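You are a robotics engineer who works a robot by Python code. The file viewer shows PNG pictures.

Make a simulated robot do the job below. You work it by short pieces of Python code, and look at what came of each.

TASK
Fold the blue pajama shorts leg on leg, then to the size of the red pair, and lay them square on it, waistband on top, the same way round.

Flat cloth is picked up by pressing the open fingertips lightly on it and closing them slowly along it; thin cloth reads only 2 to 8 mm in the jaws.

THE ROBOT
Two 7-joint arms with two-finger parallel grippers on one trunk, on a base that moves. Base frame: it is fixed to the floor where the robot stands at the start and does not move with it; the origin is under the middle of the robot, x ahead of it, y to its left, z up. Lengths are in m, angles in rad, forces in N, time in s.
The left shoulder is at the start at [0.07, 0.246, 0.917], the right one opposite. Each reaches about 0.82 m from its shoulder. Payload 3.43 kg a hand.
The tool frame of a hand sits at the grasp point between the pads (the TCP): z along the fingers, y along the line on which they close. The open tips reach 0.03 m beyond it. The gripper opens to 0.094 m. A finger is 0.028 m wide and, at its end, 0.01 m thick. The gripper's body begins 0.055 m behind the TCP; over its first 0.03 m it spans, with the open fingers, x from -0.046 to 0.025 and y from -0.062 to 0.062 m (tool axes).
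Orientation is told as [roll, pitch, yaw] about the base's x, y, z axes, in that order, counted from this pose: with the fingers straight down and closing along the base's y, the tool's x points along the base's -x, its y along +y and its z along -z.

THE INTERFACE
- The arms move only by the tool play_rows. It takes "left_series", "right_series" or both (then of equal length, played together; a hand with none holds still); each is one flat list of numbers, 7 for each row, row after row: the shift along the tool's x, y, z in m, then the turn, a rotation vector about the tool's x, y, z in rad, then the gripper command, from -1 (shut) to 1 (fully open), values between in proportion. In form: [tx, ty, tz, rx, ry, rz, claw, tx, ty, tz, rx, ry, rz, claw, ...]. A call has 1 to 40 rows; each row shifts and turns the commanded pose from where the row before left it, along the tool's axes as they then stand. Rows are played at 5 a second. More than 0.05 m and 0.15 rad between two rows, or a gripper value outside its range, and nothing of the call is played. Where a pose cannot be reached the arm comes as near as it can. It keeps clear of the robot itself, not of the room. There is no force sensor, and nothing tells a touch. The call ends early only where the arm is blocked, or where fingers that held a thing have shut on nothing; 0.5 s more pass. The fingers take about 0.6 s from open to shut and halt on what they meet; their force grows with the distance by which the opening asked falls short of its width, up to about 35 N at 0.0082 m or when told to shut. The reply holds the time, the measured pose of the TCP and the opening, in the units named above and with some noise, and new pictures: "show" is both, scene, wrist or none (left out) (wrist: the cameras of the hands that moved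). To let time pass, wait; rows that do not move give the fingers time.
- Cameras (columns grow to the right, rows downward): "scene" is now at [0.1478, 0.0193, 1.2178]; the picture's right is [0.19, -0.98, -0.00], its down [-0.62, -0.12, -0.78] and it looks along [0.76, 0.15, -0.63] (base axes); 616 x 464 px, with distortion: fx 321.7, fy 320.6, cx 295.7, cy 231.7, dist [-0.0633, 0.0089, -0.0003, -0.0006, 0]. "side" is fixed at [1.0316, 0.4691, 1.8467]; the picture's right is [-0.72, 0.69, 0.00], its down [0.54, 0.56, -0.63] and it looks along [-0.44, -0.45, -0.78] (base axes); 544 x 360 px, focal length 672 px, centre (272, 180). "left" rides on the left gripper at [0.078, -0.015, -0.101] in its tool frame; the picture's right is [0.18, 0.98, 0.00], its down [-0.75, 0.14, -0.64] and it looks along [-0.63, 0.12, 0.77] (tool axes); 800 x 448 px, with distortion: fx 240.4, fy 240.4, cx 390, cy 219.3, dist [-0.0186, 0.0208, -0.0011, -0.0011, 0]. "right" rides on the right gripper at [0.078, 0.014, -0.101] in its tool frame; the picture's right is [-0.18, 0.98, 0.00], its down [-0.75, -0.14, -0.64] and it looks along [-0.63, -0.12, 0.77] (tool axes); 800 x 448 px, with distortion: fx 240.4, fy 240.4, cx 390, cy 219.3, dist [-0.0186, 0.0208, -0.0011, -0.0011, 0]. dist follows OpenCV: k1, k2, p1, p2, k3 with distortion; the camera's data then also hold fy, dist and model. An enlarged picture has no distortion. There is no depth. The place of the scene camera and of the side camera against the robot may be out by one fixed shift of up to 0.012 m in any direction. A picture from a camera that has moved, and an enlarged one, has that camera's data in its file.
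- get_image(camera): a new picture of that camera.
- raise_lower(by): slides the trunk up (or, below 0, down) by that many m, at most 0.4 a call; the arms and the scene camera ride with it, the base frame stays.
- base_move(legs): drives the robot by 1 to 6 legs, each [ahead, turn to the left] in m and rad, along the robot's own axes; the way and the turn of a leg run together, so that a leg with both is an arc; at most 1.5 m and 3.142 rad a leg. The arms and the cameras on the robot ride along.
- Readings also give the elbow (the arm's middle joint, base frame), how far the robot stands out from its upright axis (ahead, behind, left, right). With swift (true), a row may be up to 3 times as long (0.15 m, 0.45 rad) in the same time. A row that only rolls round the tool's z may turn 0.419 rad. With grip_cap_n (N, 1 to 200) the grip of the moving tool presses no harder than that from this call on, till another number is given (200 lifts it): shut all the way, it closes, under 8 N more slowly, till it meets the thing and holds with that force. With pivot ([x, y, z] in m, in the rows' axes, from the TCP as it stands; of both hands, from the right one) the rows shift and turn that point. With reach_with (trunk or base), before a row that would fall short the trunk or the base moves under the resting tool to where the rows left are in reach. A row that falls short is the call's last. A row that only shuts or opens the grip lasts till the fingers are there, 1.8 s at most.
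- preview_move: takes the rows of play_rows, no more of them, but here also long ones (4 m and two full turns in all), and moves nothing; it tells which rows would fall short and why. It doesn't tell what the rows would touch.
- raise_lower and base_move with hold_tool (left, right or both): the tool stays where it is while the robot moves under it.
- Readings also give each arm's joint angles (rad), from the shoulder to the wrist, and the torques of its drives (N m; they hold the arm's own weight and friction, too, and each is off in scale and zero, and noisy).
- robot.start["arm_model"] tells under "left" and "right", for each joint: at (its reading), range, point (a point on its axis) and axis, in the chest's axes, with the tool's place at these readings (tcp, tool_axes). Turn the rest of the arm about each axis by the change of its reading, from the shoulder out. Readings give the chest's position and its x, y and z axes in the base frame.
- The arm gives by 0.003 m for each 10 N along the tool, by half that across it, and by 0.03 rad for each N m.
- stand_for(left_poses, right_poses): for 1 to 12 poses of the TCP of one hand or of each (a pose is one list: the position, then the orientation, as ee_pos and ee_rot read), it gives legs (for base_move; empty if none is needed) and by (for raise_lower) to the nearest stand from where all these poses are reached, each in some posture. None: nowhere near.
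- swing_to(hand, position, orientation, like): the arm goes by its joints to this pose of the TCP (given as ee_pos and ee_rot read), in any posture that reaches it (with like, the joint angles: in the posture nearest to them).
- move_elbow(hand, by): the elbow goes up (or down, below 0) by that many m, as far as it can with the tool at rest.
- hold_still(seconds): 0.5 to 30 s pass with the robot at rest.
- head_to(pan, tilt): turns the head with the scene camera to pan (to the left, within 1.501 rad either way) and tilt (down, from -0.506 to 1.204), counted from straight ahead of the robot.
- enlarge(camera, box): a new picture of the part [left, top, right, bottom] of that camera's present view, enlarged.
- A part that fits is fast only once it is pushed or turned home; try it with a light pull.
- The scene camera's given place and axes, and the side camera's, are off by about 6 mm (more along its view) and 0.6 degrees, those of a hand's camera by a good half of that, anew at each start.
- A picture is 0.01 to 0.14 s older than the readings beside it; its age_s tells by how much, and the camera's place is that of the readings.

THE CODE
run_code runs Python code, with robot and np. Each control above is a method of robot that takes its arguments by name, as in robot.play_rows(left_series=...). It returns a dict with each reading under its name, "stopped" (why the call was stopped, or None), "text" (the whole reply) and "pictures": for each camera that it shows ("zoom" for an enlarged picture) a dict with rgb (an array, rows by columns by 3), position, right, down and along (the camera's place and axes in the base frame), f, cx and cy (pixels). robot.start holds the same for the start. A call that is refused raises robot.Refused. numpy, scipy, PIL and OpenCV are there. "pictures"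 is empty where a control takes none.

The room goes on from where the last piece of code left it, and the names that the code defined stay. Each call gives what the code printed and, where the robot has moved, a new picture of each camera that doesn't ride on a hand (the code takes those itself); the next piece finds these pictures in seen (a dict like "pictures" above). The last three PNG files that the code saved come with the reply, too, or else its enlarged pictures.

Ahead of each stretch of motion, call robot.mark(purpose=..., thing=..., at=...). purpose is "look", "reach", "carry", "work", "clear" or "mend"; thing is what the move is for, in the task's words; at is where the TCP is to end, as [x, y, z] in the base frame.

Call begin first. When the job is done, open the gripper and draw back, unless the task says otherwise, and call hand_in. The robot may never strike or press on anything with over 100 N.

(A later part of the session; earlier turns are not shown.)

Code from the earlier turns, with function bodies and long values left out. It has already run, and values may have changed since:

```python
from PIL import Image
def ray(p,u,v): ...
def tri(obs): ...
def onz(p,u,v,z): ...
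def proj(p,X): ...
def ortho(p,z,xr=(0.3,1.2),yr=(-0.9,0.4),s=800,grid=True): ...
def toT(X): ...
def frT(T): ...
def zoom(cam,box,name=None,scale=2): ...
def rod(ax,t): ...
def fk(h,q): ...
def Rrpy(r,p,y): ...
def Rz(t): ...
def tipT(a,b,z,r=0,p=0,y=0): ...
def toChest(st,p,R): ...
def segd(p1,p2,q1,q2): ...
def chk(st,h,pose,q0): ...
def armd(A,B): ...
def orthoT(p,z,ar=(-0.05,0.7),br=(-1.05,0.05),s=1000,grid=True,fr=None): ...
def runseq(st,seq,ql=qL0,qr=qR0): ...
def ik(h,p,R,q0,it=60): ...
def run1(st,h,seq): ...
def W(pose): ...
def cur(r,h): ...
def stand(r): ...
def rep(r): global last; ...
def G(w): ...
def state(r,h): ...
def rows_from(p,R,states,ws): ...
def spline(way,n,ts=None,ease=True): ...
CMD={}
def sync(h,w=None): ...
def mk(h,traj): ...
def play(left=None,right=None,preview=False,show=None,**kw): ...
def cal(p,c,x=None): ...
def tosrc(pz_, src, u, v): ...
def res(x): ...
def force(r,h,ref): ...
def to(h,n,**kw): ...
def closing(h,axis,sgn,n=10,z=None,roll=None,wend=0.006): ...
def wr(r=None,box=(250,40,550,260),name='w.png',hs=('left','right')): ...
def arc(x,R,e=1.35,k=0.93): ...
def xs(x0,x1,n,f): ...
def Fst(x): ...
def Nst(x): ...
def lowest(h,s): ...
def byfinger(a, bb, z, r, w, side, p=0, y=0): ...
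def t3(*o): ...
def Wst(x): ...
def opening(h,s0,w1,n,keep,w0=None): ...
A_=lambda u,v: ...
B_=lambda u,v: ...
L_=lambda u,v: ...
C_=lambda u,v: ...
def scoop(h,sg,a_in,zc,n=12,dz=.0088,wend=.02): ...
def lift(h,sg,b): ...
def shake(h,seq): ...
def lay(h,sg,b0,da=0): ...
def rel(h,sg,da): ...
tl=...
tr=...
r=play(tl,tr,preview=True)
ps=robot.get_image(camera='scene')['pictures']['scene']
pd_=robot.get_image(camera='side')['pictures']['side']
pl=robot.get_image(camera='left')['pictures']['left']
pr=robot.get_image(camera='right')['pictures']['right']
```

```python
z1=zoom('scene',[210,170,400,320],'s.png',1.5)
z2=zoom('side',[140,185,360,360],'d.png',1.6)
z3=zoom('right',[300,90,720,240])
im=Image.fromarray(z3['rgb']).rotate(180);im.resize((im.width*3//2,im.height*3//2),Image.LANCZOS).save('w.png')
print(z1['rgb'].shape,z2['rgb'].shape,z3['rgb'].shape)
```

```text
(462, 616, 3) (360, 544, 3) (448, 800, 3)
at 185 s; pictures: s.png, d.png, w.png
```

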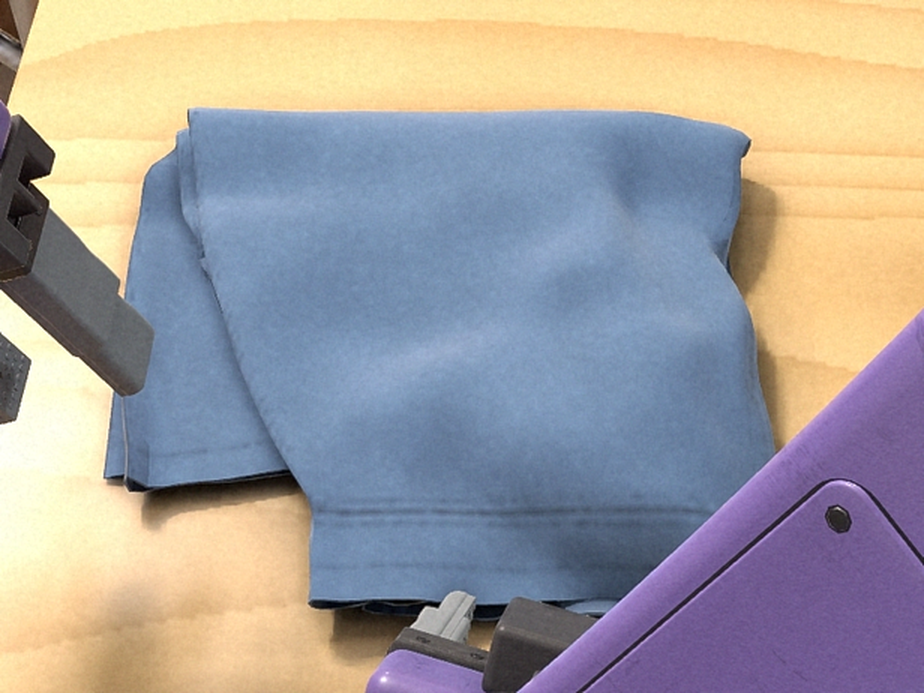

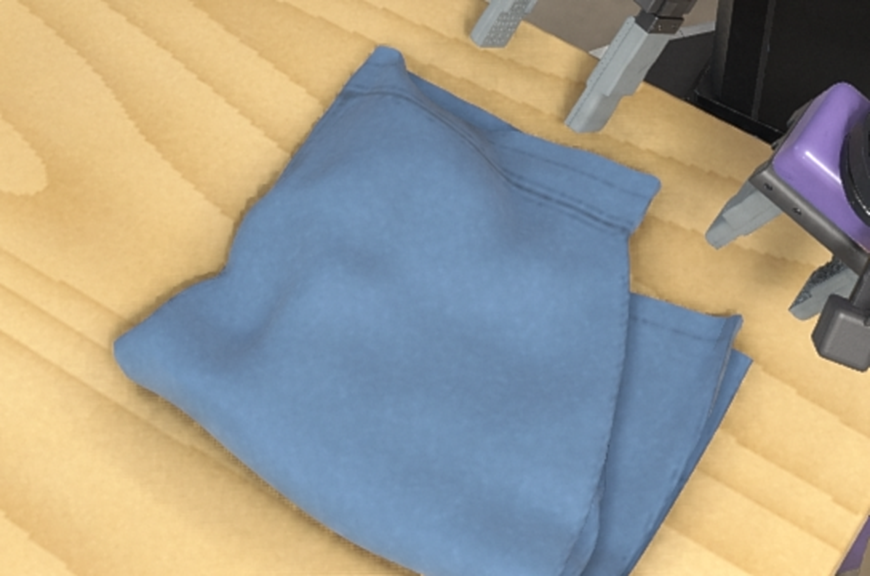

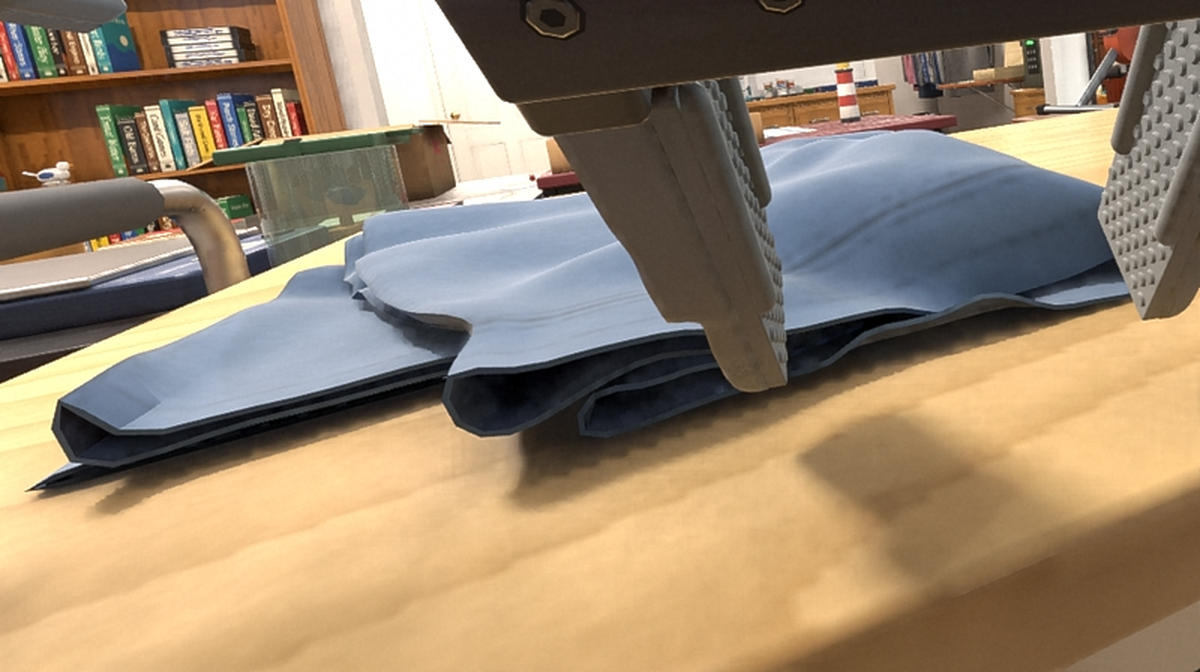

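```python
acc=[]
for i in range(4):
    z4=zoom('right',[440,112,580,190]);acc.append(z4['rgb'].astype(float))
A=np.mean(acc,0)/255
im=Image.fromarray((np.clip(A,0,1)**0.45*255).astype(np.uint8)).rotate(180);im.resize((im.width*3//2,im.height*3//2),Image.LANCZOS).save('w.png')
acc=[]
for i in range(4):
    z5=zoom('right',[320,130,460,208]);acc.append(z5['rgb'].astype(float))
A=np.mean(acc,0)/255
im=Image.fromarray((np.clip(A,0,1)**0.45*255).astype(np.uint8)).rotate(180);im.resize((im.width*3//2,im.height*3//2),Image.LANCZOS).save('w2.png')
print(toT(cal(z4,'right')['position']))
z6=zoom('left',[320,20,600,190],'w3.png',1.5)
```

```text
[-0.082  -0.2217  0.8651]
at 185 s; pictures: w.png, w2.png, w3.png
```

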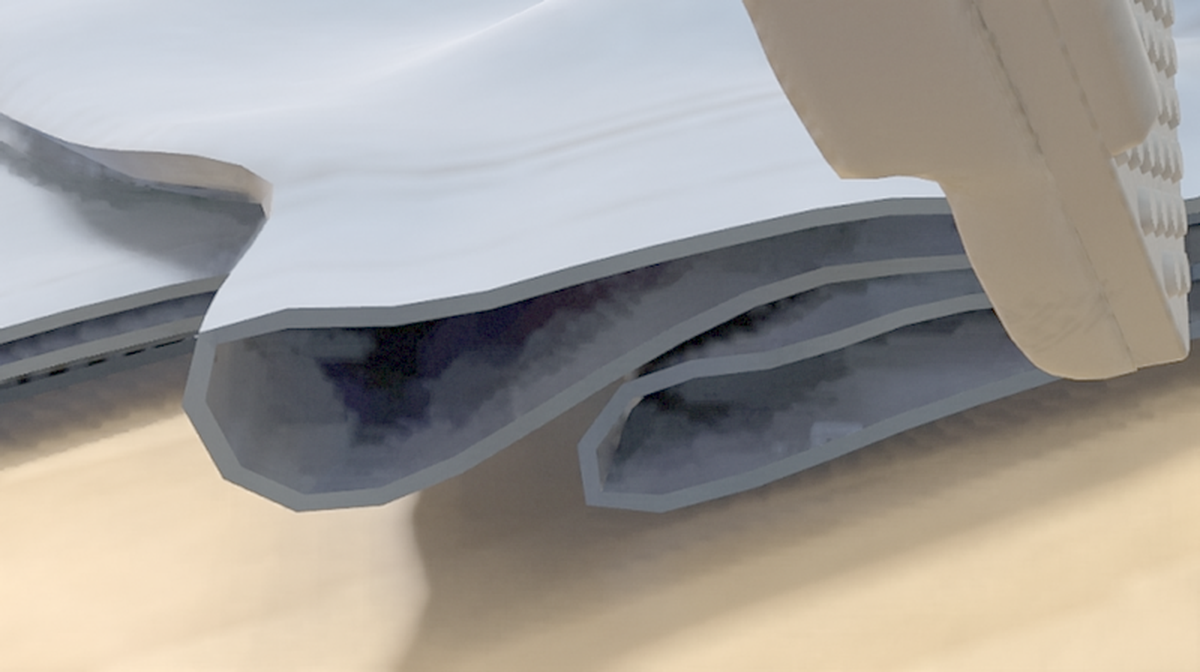

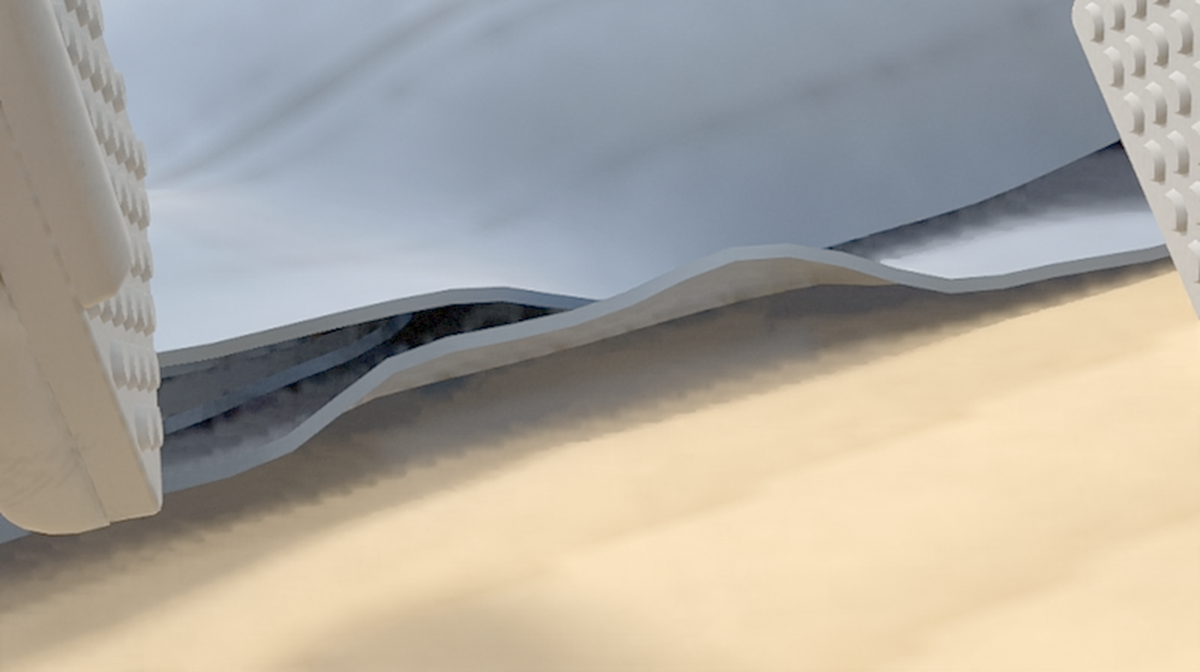

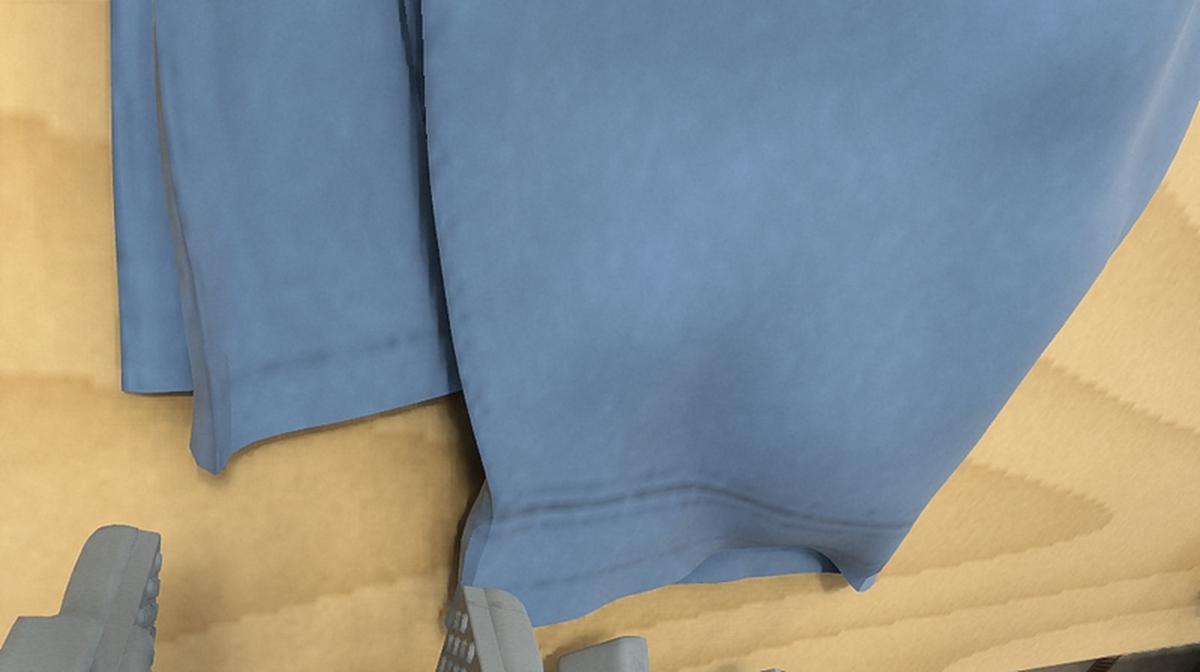

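```python
def R180(u,v): return (1200-u,672-v)
print('Lc left',t3((z4,'right',1.5,*R180(186,400)),(z1,'scene',1.5,309,604),(z2,'side',1.6,661,186)))
print('Lc left',t3((z4,'right',1.5,*R180(186,400)),(z1,'scene',1.5,309,604)))
def ona(p,c,s,u,v,a):
    q=cal(p,c);o=np.array(q['position']);X=onz(q,u/s,v/s,0.7);A=toT(o);B=toT(X);t=(a-A[0])/(B[0]-A[0]);return (A+t*(B-A)).round(4)
for nm,uv in dict(Lleft=(186,400),Lbot=(300,510),Ltop=(290,308),Uleft=(580,450),Ubot=(655,512),Utop=(690,362),top2=(900,198)).items():
    print(nm,[ona(z4,'right',1.5,*R180(*uv),a) for a in(0.078,0.085,0.092)])
print('hemc',t3((z3,'right',1.5,*R180(60,403)),(z1,'scene',1.5,128,488),(z6,'left',1.5,215,472)))
print('S',t3((z2,'side',1.6,385,47),(z6,'left',1.5,862,589)))
Image.fromarray(orthoT(cal(z1,'scene'),0.815,(0.03,0.38),(-0.43,-0.02),2400)).save('o.png')
print(stand(last) if callable(stand) else stand); print(last['left_joints'] if 'left_joints' in last else last.keys())
```

```text
Lc left (array([ 0.066 , -0.1794,  0.8163]), [0.0018, 0.0022, 0.0015])
Lc left (array([ 0.0626, -0.1801,  0.8192]), [0.0008, 0.0008])
Lleft [array([ 0.078 , -0.1766,  0.8144]), array([ 0.085 , -0.1746,  0.8121]), array([ 0.092 , -0.1726,  0.8099])]
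Lbot [array([ 0.078 , -0.1814,  0.8048]), array([ 0.085 , -0.1797,  0.8022]), array([ 0.092 , -0.1779,  0.7995])]
Ltop [array([ 0.078 , -0.1835,  0.819 ]), array([ 0.085 , -0.1818,  0.817 ]), array([ 0.092 , -0.1801,  0.8149])]
Uleft [array([ 0.078 , -0.1987,  0.8038]), array([ 0.085 , -0.1977,  0.8011]), array([ 0.092 , -0.1967,  0.7985])]
Ubot [array([ 0.078 , -0.2026,  0.7977]), array([ 0.085 , -0.2018,  0.7948]), array([ 0.092 , -0.201 ,  0.7918])]
Utop [array([ 0.078 , -0.2068,  0.8082]), array([ 0.085 , -0.2062,  0.8057]), array([ 0.092 , -0.2055,  0.8032])]
top2 [array([ 0.078 , -0.2229,  0.8166]), array([ 0.085 , -0.223 ,  0.8145]), array([ 0.092 , -0.223 ,  0.8124])]
hemc (array([ 0.1157, -0.0995,  0.8162]), [0.0048, 0.0048, 0.0033])
S (array([ 0.0667, -0.3692,  0.8062]), [0.0007, 0.0007])
(np.float64(-0.3115819755303446), np.float64(-0.24558088794653324), np.float64(2.9793805346802817), 1.0463)
dict_keys(['stopped', 'text', 'time_s', 'left_ee_pos', 'left_ee_rot', 'left_opening', 'left_joint angles', 'left_joint torques', 'left_elbow', 'right_ee_pos', 'right_ee_rot', 'right_opening', 'right_joint angles', 'right_joint torques', 'right_elbow', "left joints allow a turn about the tool's z of", "right joints allow a turn about the tool's z of", 'trunk travel left (down, up)', 'robot x, y, heading', 'stands out', 'chest position', 'chest axes', 'head pan, tilt', 'pictures'])
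at 185 s; pictures: o.png
```

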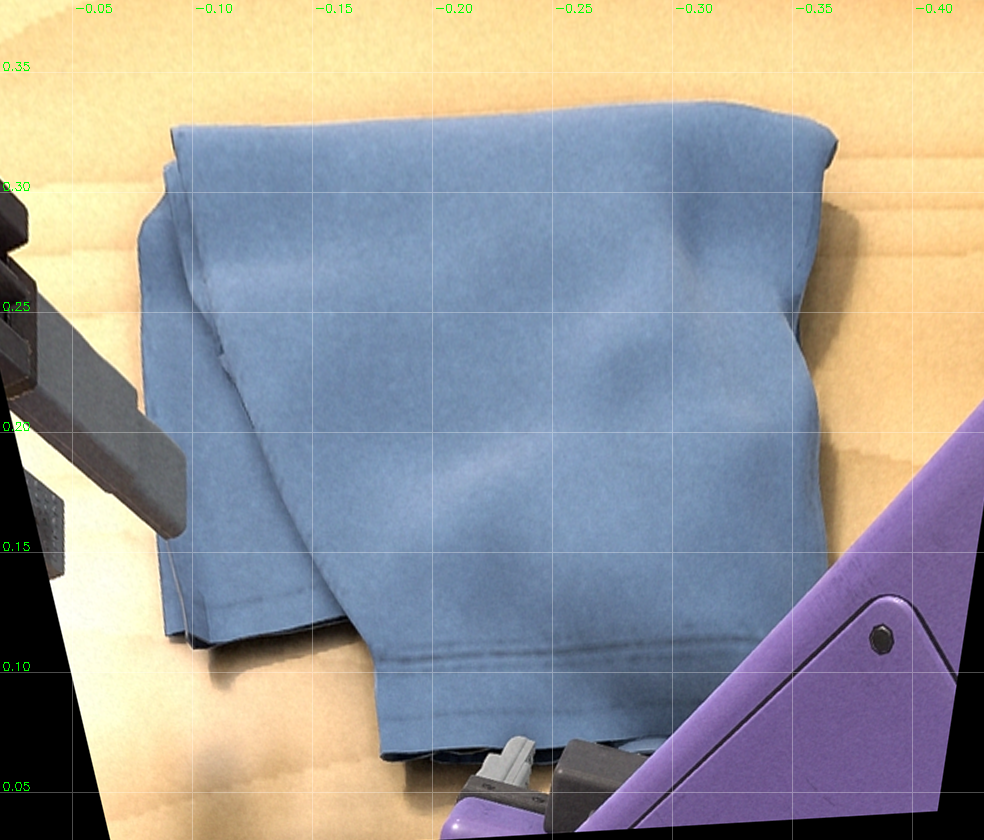

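```python
R=tipT(0,0,0,48,0,-180)[1];print(R.round(2))
pre=byfinger(0.087,-0.160,0.8125,48,0.04,-1,0,-180);g=byfinger(0.087,-0.192,0.810,48,0.04,-1,0,-180)
print(pre,g,lowest('left',g))
mid=(CMD['left']+pre)/2;mid[0]=0.095;mid[2]+=0.005
L=spline([CMD['left'],mid,pre,g],12,ts=[0,.35,.7,1])
Rr=to('right',12,a=0.036,b=-0.282,z=0.828)
play(left=L,right=Rr,preview=True)
```

```text
[[ 1.    0.    0.  ]
 [ 0.   -0.67 -0.74]
 [ 0.    0.74 -0.67]]
[   0.087    -0.1734    0.8274   48.        0.     -180.        0.04  ] [   0.087    -0.2054    0.8249   48.        0.     -180.        0.04  ] [np.float64(0.8026), np.float64(0.8357), np.float64(0.875)]
left n 12 max step 0.019 rot 0.079
right n 12 max step 0.002 rot 0.000
every row is in reach
at 185 s; pictures: scene, side
```

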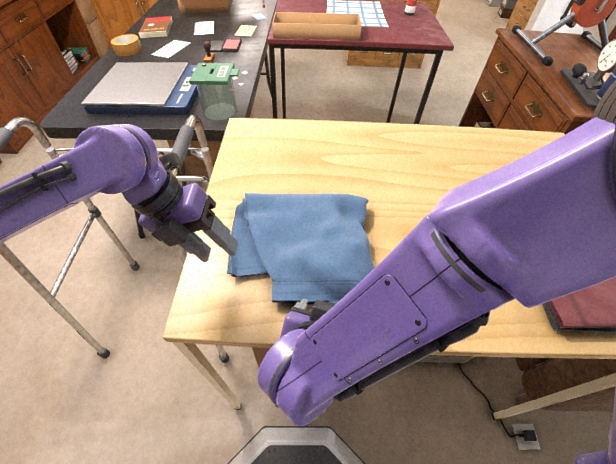

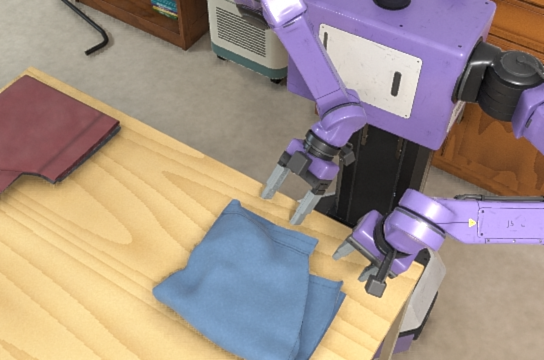

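```python
robot.mark(purpose='mend',thing='top waistband corner of the blue pajama shorts',at=list(frT(tipT(*g[:6])[0])))
r=play(left=L,right=Rr)
z4=zoom('right',[420,90,680,235]);im=Image.fromarray(z4['rgb']).rotate(180);im.resize((im.width*3//2,im.height*3//2),Image.LANCZOS).save('w.png')
z6=zoom('left',[280,60,520,230],'w3.png',1.2)
```

```text
t 188.6 stopped None stand [-0.312 -0.246  2.979  1.046]
left tip [ 0.0882 -0.2059  0.823 ] rpy [ 48.   -0.1 179.8] open 0.0392 q [1.239, 0.998, 1.691, 2.14, -1.056, -0.958, -2.011] tau [13.21, 1.63, 9.09, 2.07, 0.37, 0.58, -0.01] elb [-0.09  0.24  0.99]
right tip [ 0.0372 -0.2813  0.8268] rpy [ -0.3 -42.  -14.7] open 0.0702 q [2.646, -0.185, 1.005, 2.414, -1.274, -1.183, 3.009] tau [7.61, 5.59, 1.35, -3.08, -0.23, -0.45, -0.09] elb [-0.09 -0.4   1.28]
at 189 s; pictures: scene, side, w.png, w3.png
```

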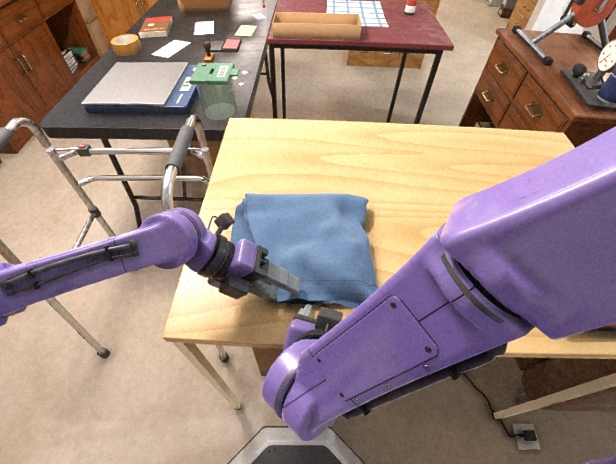

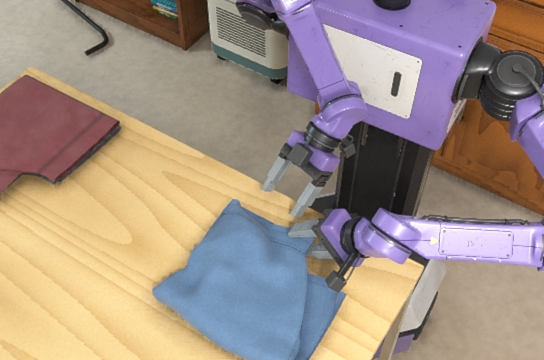

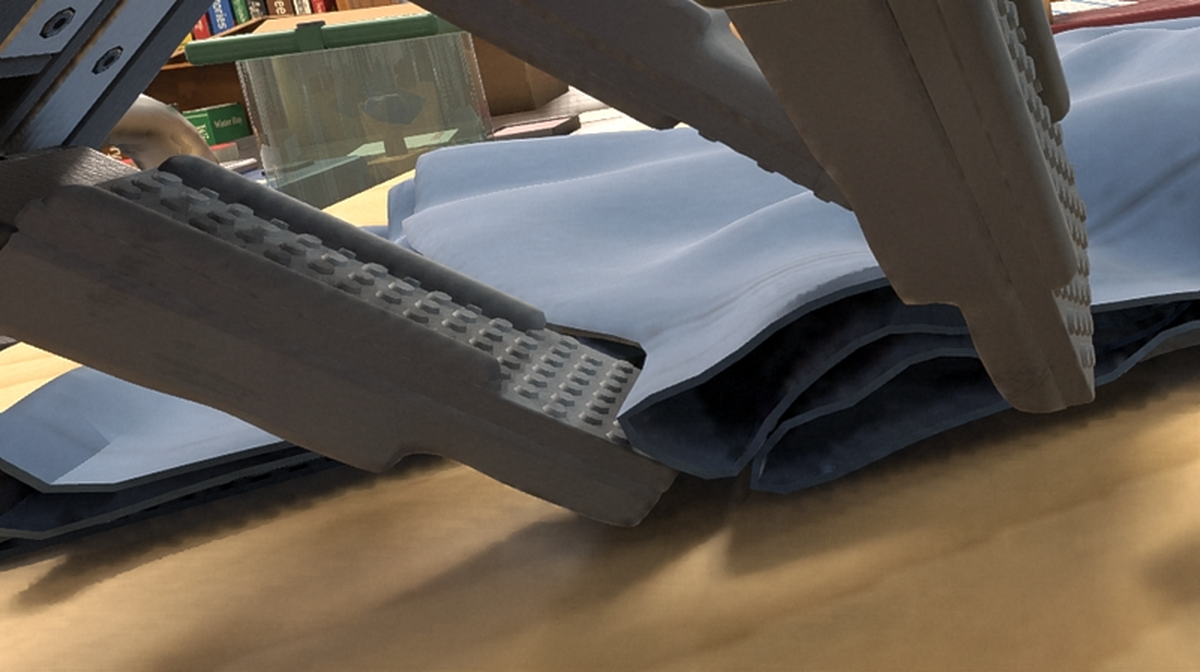

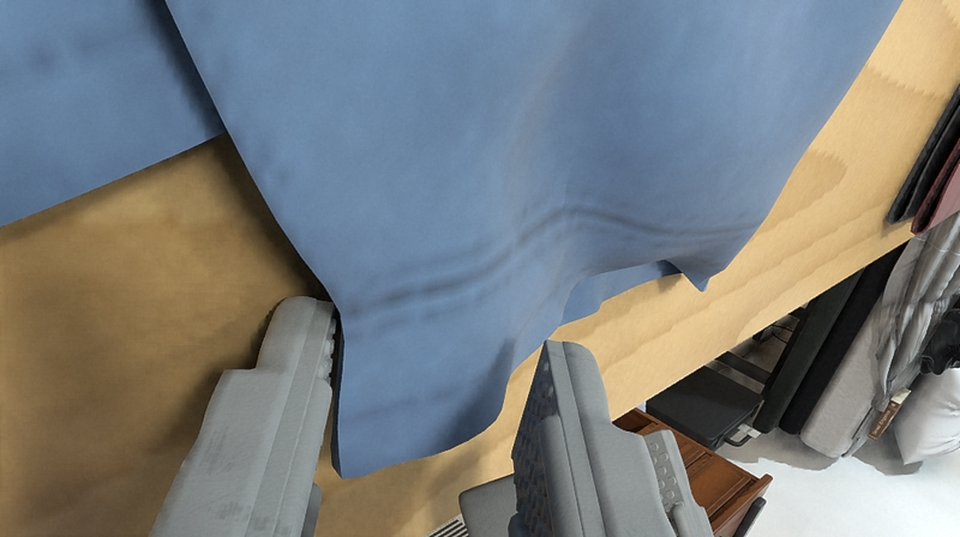

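```python
C=[]
for i,w in enumerate(np.linspace(0.034,0,7)):
    s=byfinger(0.087,-0.193,0.8105,48,max(w,0.004),-1,0,-180);s[6]=w;C.append(s)
C=np.array(C+[C[-1]]*2)
r=play(left=C)
z4=zoom('right',[420,90,680,235]);im=Image.fromarray(z4['rgb']).rotate(180);im.resize((im.width*3//2,im.height*3//2),Image.LANCZOS).save('w.png')
z6=zoom('left',[280,60,520,230],'w3.png',1.2)
```

```text
t 191.1 stopped None stand [-0.312 -0.246  2.979  1.046]
left tip [ 0.0879 -0.195   0.8107] rpy [ 48.   -0.1 179.8] open 0.0029 q [1.215, 1.028, 1.682, 2.135, -1.045, -0.948, -2.068] tau [12.3, 2.16, 9.2, 1.73, 0.38, 0.63, -0.08] elb [-0.1   0.24  0.99]
right tip [ 0.0374 -0.2816  0.8267] rpy [ -0.3 -42.  -14.7] open 0.0702 q [2.646, -0.185, 1.005, 2.414, -1.274, -1.183, 3.009] tau [7.49, 5.74, 1.49, -2.8, -0.14, -0.55, -0.05] elb [-0.09 -0.4   1.28]
at 191 s; pictures: scene, side, w.png, w3.png
```

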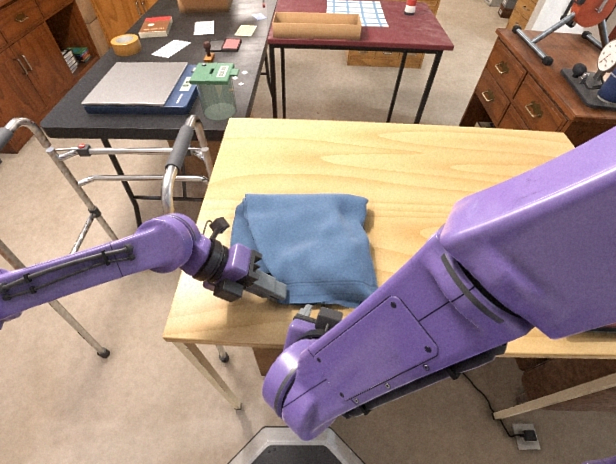

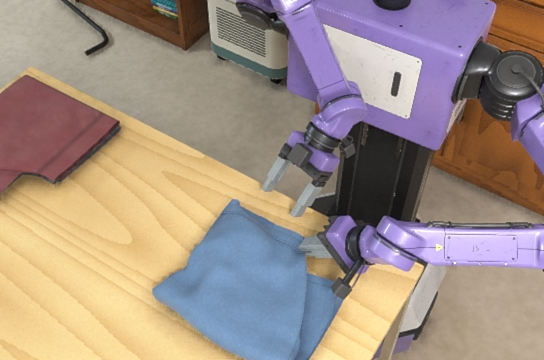

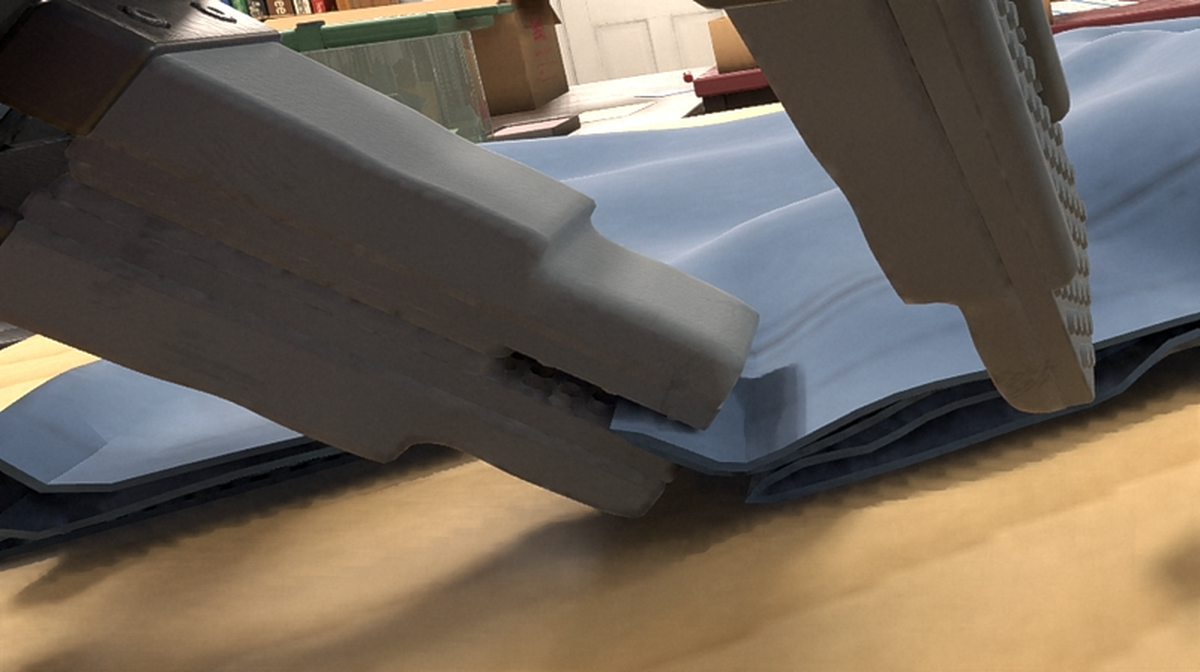

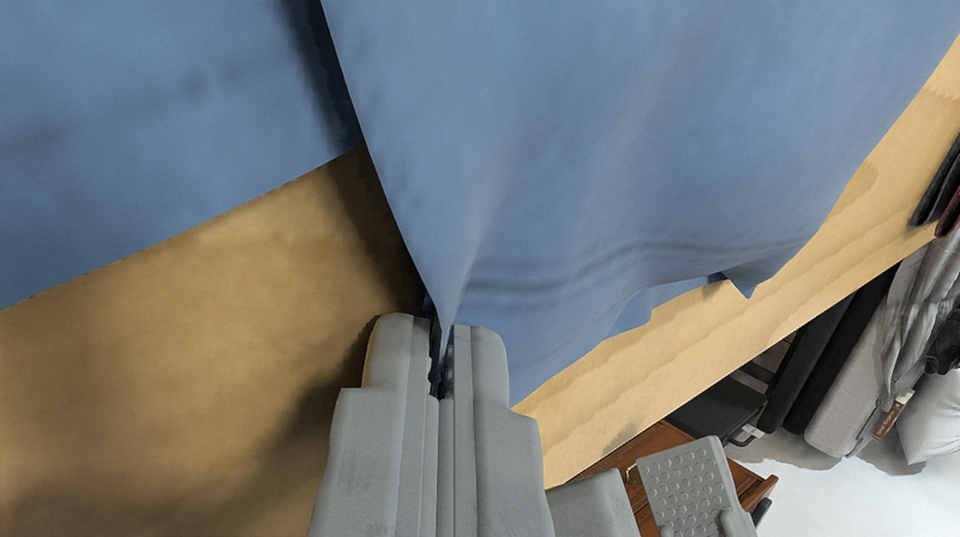

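```python
F=np.array([0.163,-0.267]);pp=np.array([-0.076,0.072])
def arc(th,rad=1.0,r=48):
    t=np.radians(th);xy=F+pp*np.cos(t)*rad;return np.array([xy[0],xy[1],0.812+0.108*np.sin(t)*rad,r,0,-180,0])
L=spline([CMD['left'],arc(25,1,47),arc(55,1,44),arc(82,1,40)],14)
robot.mark(purpose='mend',thing='top waistband corner of the blue pajama shorts',at=list(frT(tipT(*L[-1][:6])[0])))
r=play(left=L)
def lookR(box=(280,90,680,314),name='w.png',gam=0.7,n=2):
    acc=[]
    for i in range(n):
        z=zoom('right',list(box));acc.append(z['rgb'].astype(float))
    A=np.mean(acc,0)/255
    im=Image.fromarray((np.clip(A,0,1)**gam*255).astype(np.uint8)).rotate(180);im.resize((im.width*3//2,im.height*3//2),Image.LANCZOS).save(name);return z
z4=lookR()
z1=zoom('scene',[210,170,400,320],'s.png',1.5)
z2=zoom('side',[140,185,360,360],'d.png',1.6)
```

```text
t 194.4 stopped None stand [-0.312 -0.246  2.979  1.045]
left tip [ 0.1542 -0.2575  0.9175] rpy [ 40.1   0.  179.8] open 0.0029 q [1.543, 0.663, 1.714, 1.838, -0.883, -1.262, -1.733] tau [16.66, -0.49, 9.91, -0.2, 0.13, 0.55, -0.07] elb [-0.02  0.17  1.04]
right tip [ 0.0376 -0.2817  0.8267] rpy [ -0.3 -42.  -14.7] open 0.0702 q [2.648, -0.183, 1.007, 2.414, -1.272, -1.183, 3.005] tau [7.48, 5.86, 1.45, -2.8, -0.22, -0.5, -0.01] elb [-0.09 -0.4   1.28]
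at 196 s; pictures: scene, side, w.png, s.png, d.png
```

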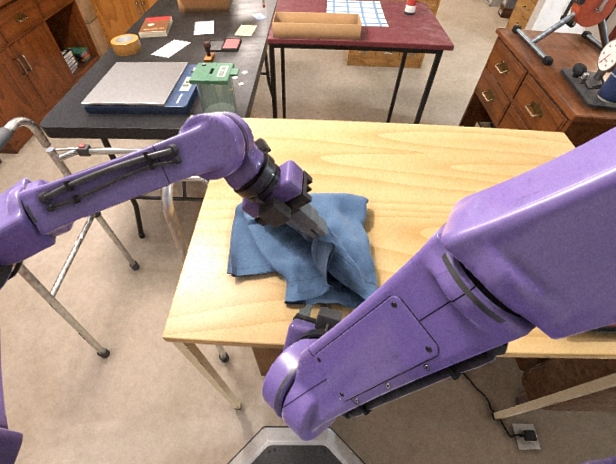

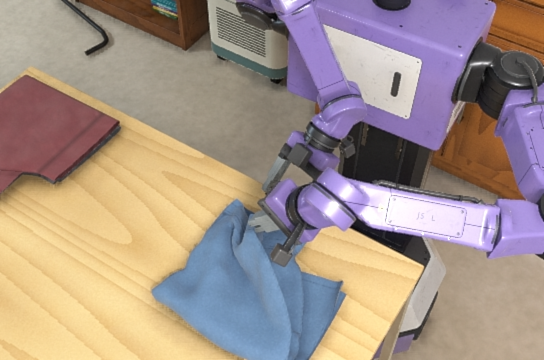

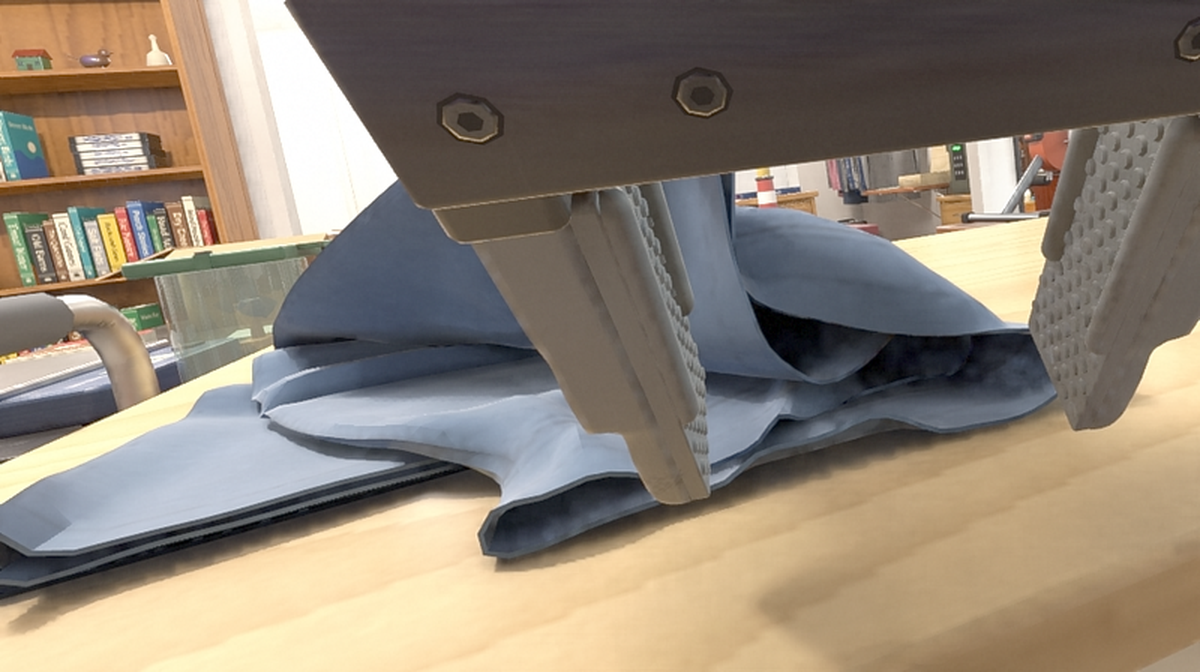

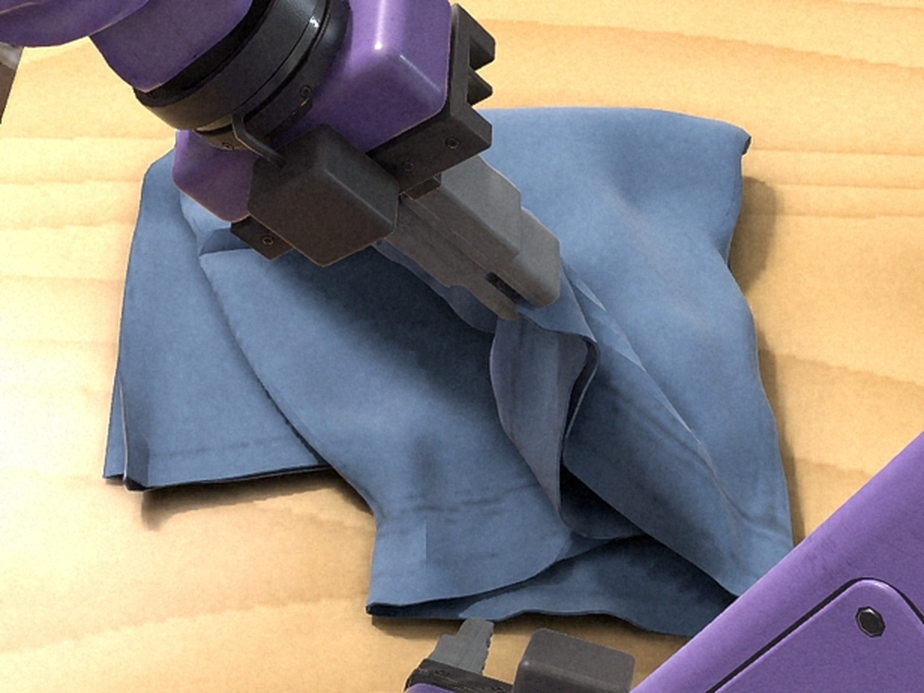

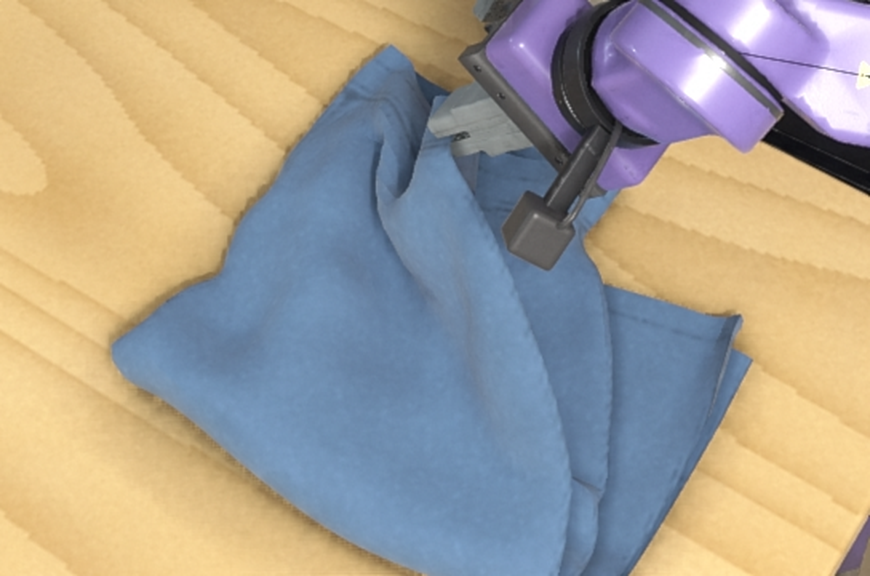

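```python
z4=lookR((315,160,465,244),'w.png',0.45,5)
acc=[]
for i in range(4):
    z1=zoom('scene',[290,235,385,315]);acc.append(z1['rgb'].astype(float))
im=Image.fromarray(((np.mean(acc,0)/255)**0.6*255).astype(np.uint8));im.resize((im.width*3//2,im.height*3//2),Image.LANCZOS).save('s.png')
pl=robot.get_image(camera='left')['pictures']['left'];Image.fromarray(pl['rgb']).save('w3.png')
```

```text
at 198 s; pictures: w.png, s.png, w3.png
```

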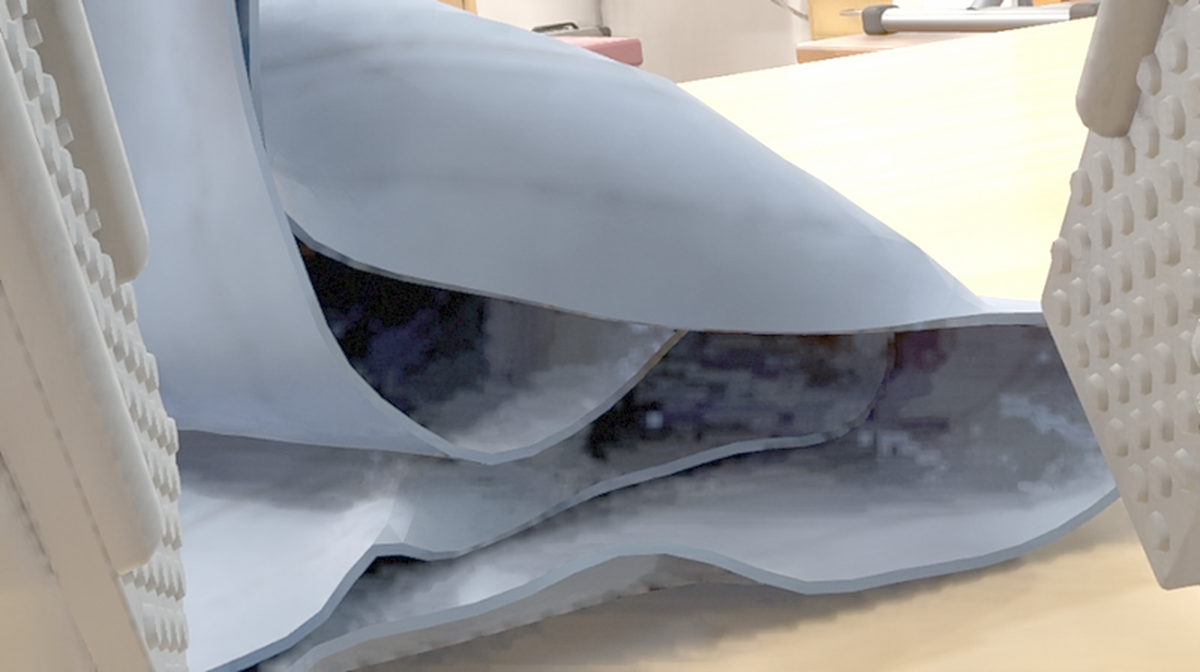

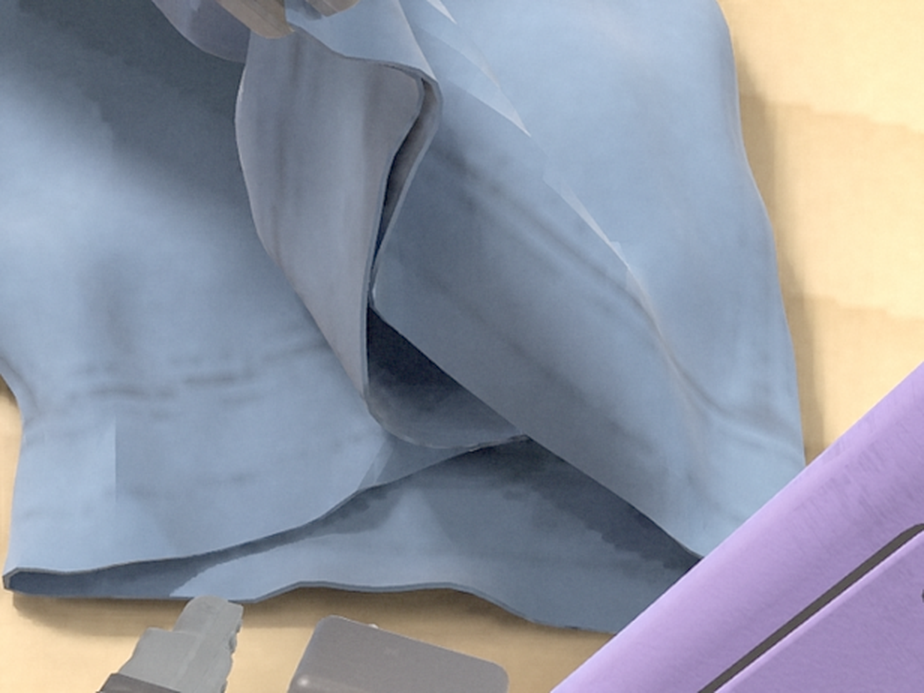

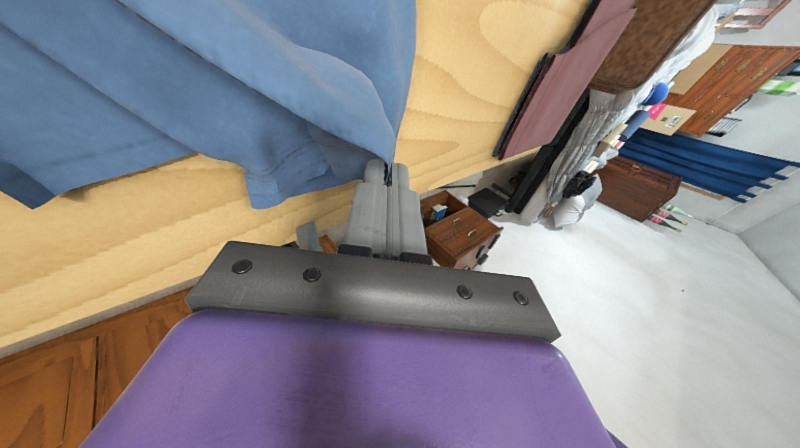

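```python
def onzT(p,c,s,u,v,z): return toT(onz(cal(p,c),u/s,v/s,z)).round(4)
for nm,uv in dict(nose_b=(830,440),nose=(890,350),e1=(590,495),e2=(380,548),upb=(490,462)).items():
    print(nm,[onzT(z4,'right',1.5,*R180(*uv),z) for z in(0.806,0.812,0.82)])
print('e2',t3((z4,'right',1.5,*R180(380,548)),(z1,'scene',1.5,355,493)))
print('upb',t3((z4,'right',1.5,*R180(490,462)),(z1,'scene',1.5,420,446)))
L=to('left',6,a=0.163,b=-0.25,z=0.946,r=34)
r=play(left=L)
z4=lookR((315,160,465,244),'w.png',0.45,4)
def lookS(box=(290,235,385,315),name='s.png',gam=0.6,n=3):
    acc=[]
    for i in range(n):
        z=zoom('scene',list(box));acc.append(z['rgb'].astype(float))
    im=Image.fromarray(((np.mean(acc,0)/255)**gam*255).astype(np.uint8));im.resize((im.width*3//2,im.height*3//2),Image.LANCZOS).save(name);return z
z1=lookS((270,215,390,315))
z2=zoom('side',[140,185,360,360],'d.png',1.6)
```

```text
nose_b [array([ 0.1022, -0.333 ,  0.806 ]), array([ 0.0839, -0.3233,  0.812 ]), array([ 0.0594, -0.3104,  0.82  ])]
nose [array([ 0.1348, -0.3612,  0.806 ]), array([ 0.1134, -0.3489,  0.812 ]), array([ 0.0849, -0.3324,  0.82  ])]
e1 [array([ 0.1035, -0.3024,  0.806 ]), array([ 0.0851, -0.2955,  0.812 ]), array([ 0.0605, -0.2864,  0.82  ])]
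e2 [array([ 0.1029, -0.2772,  0.806 ]), array([ 0.0845, -0.2727,  0.812 ]), array([ 0.06  , -0.2667,  0.82  ])]
upb [array([ 0.1256, -0.298 ,  0.806 ]), array([ 0.1051, -0.2916,  0.812 ]), array([ 0.0777, -0.283 ,  0.82  ])]
e2 (array([ 0.0894, -0.2737,  0.8104]), [0.0001, 0.0001])
upb (array([ 0.0989, -0.2883,  0.814 ]), [0.0013, 0.0013])
t 199.8 stopped None stand [-0.312 -0.246  2.979  1.045]
left tip [ 0.1635 -0.2507  0.9441] rpy [ 34.   -0.2 179.7] open 0.0029 q [1.665, 0.604, 1.686, 1.754, -0.787, -1.41, -1.658] tau [17.27, -0.05, 10.37, -0.87, 0.33, 0.36, -0.14] elb [-0.01  0.16  1.07]
right tip [ 0.0375 -0.2817  0.8267] rpy [ -0.3 -42.  -14.7] open 0.0702 q [2.648, -0.183, 1.005, 2.414, -1.272, -1.183, 3.007] tau [7.44, 6.09, 1.41, -2.76, -0.16, -0.51, -0.04] elb [-0.09 -0.4   1.28]
at 200 s; pictures: scene, side, w.png, s.png, d.png
```

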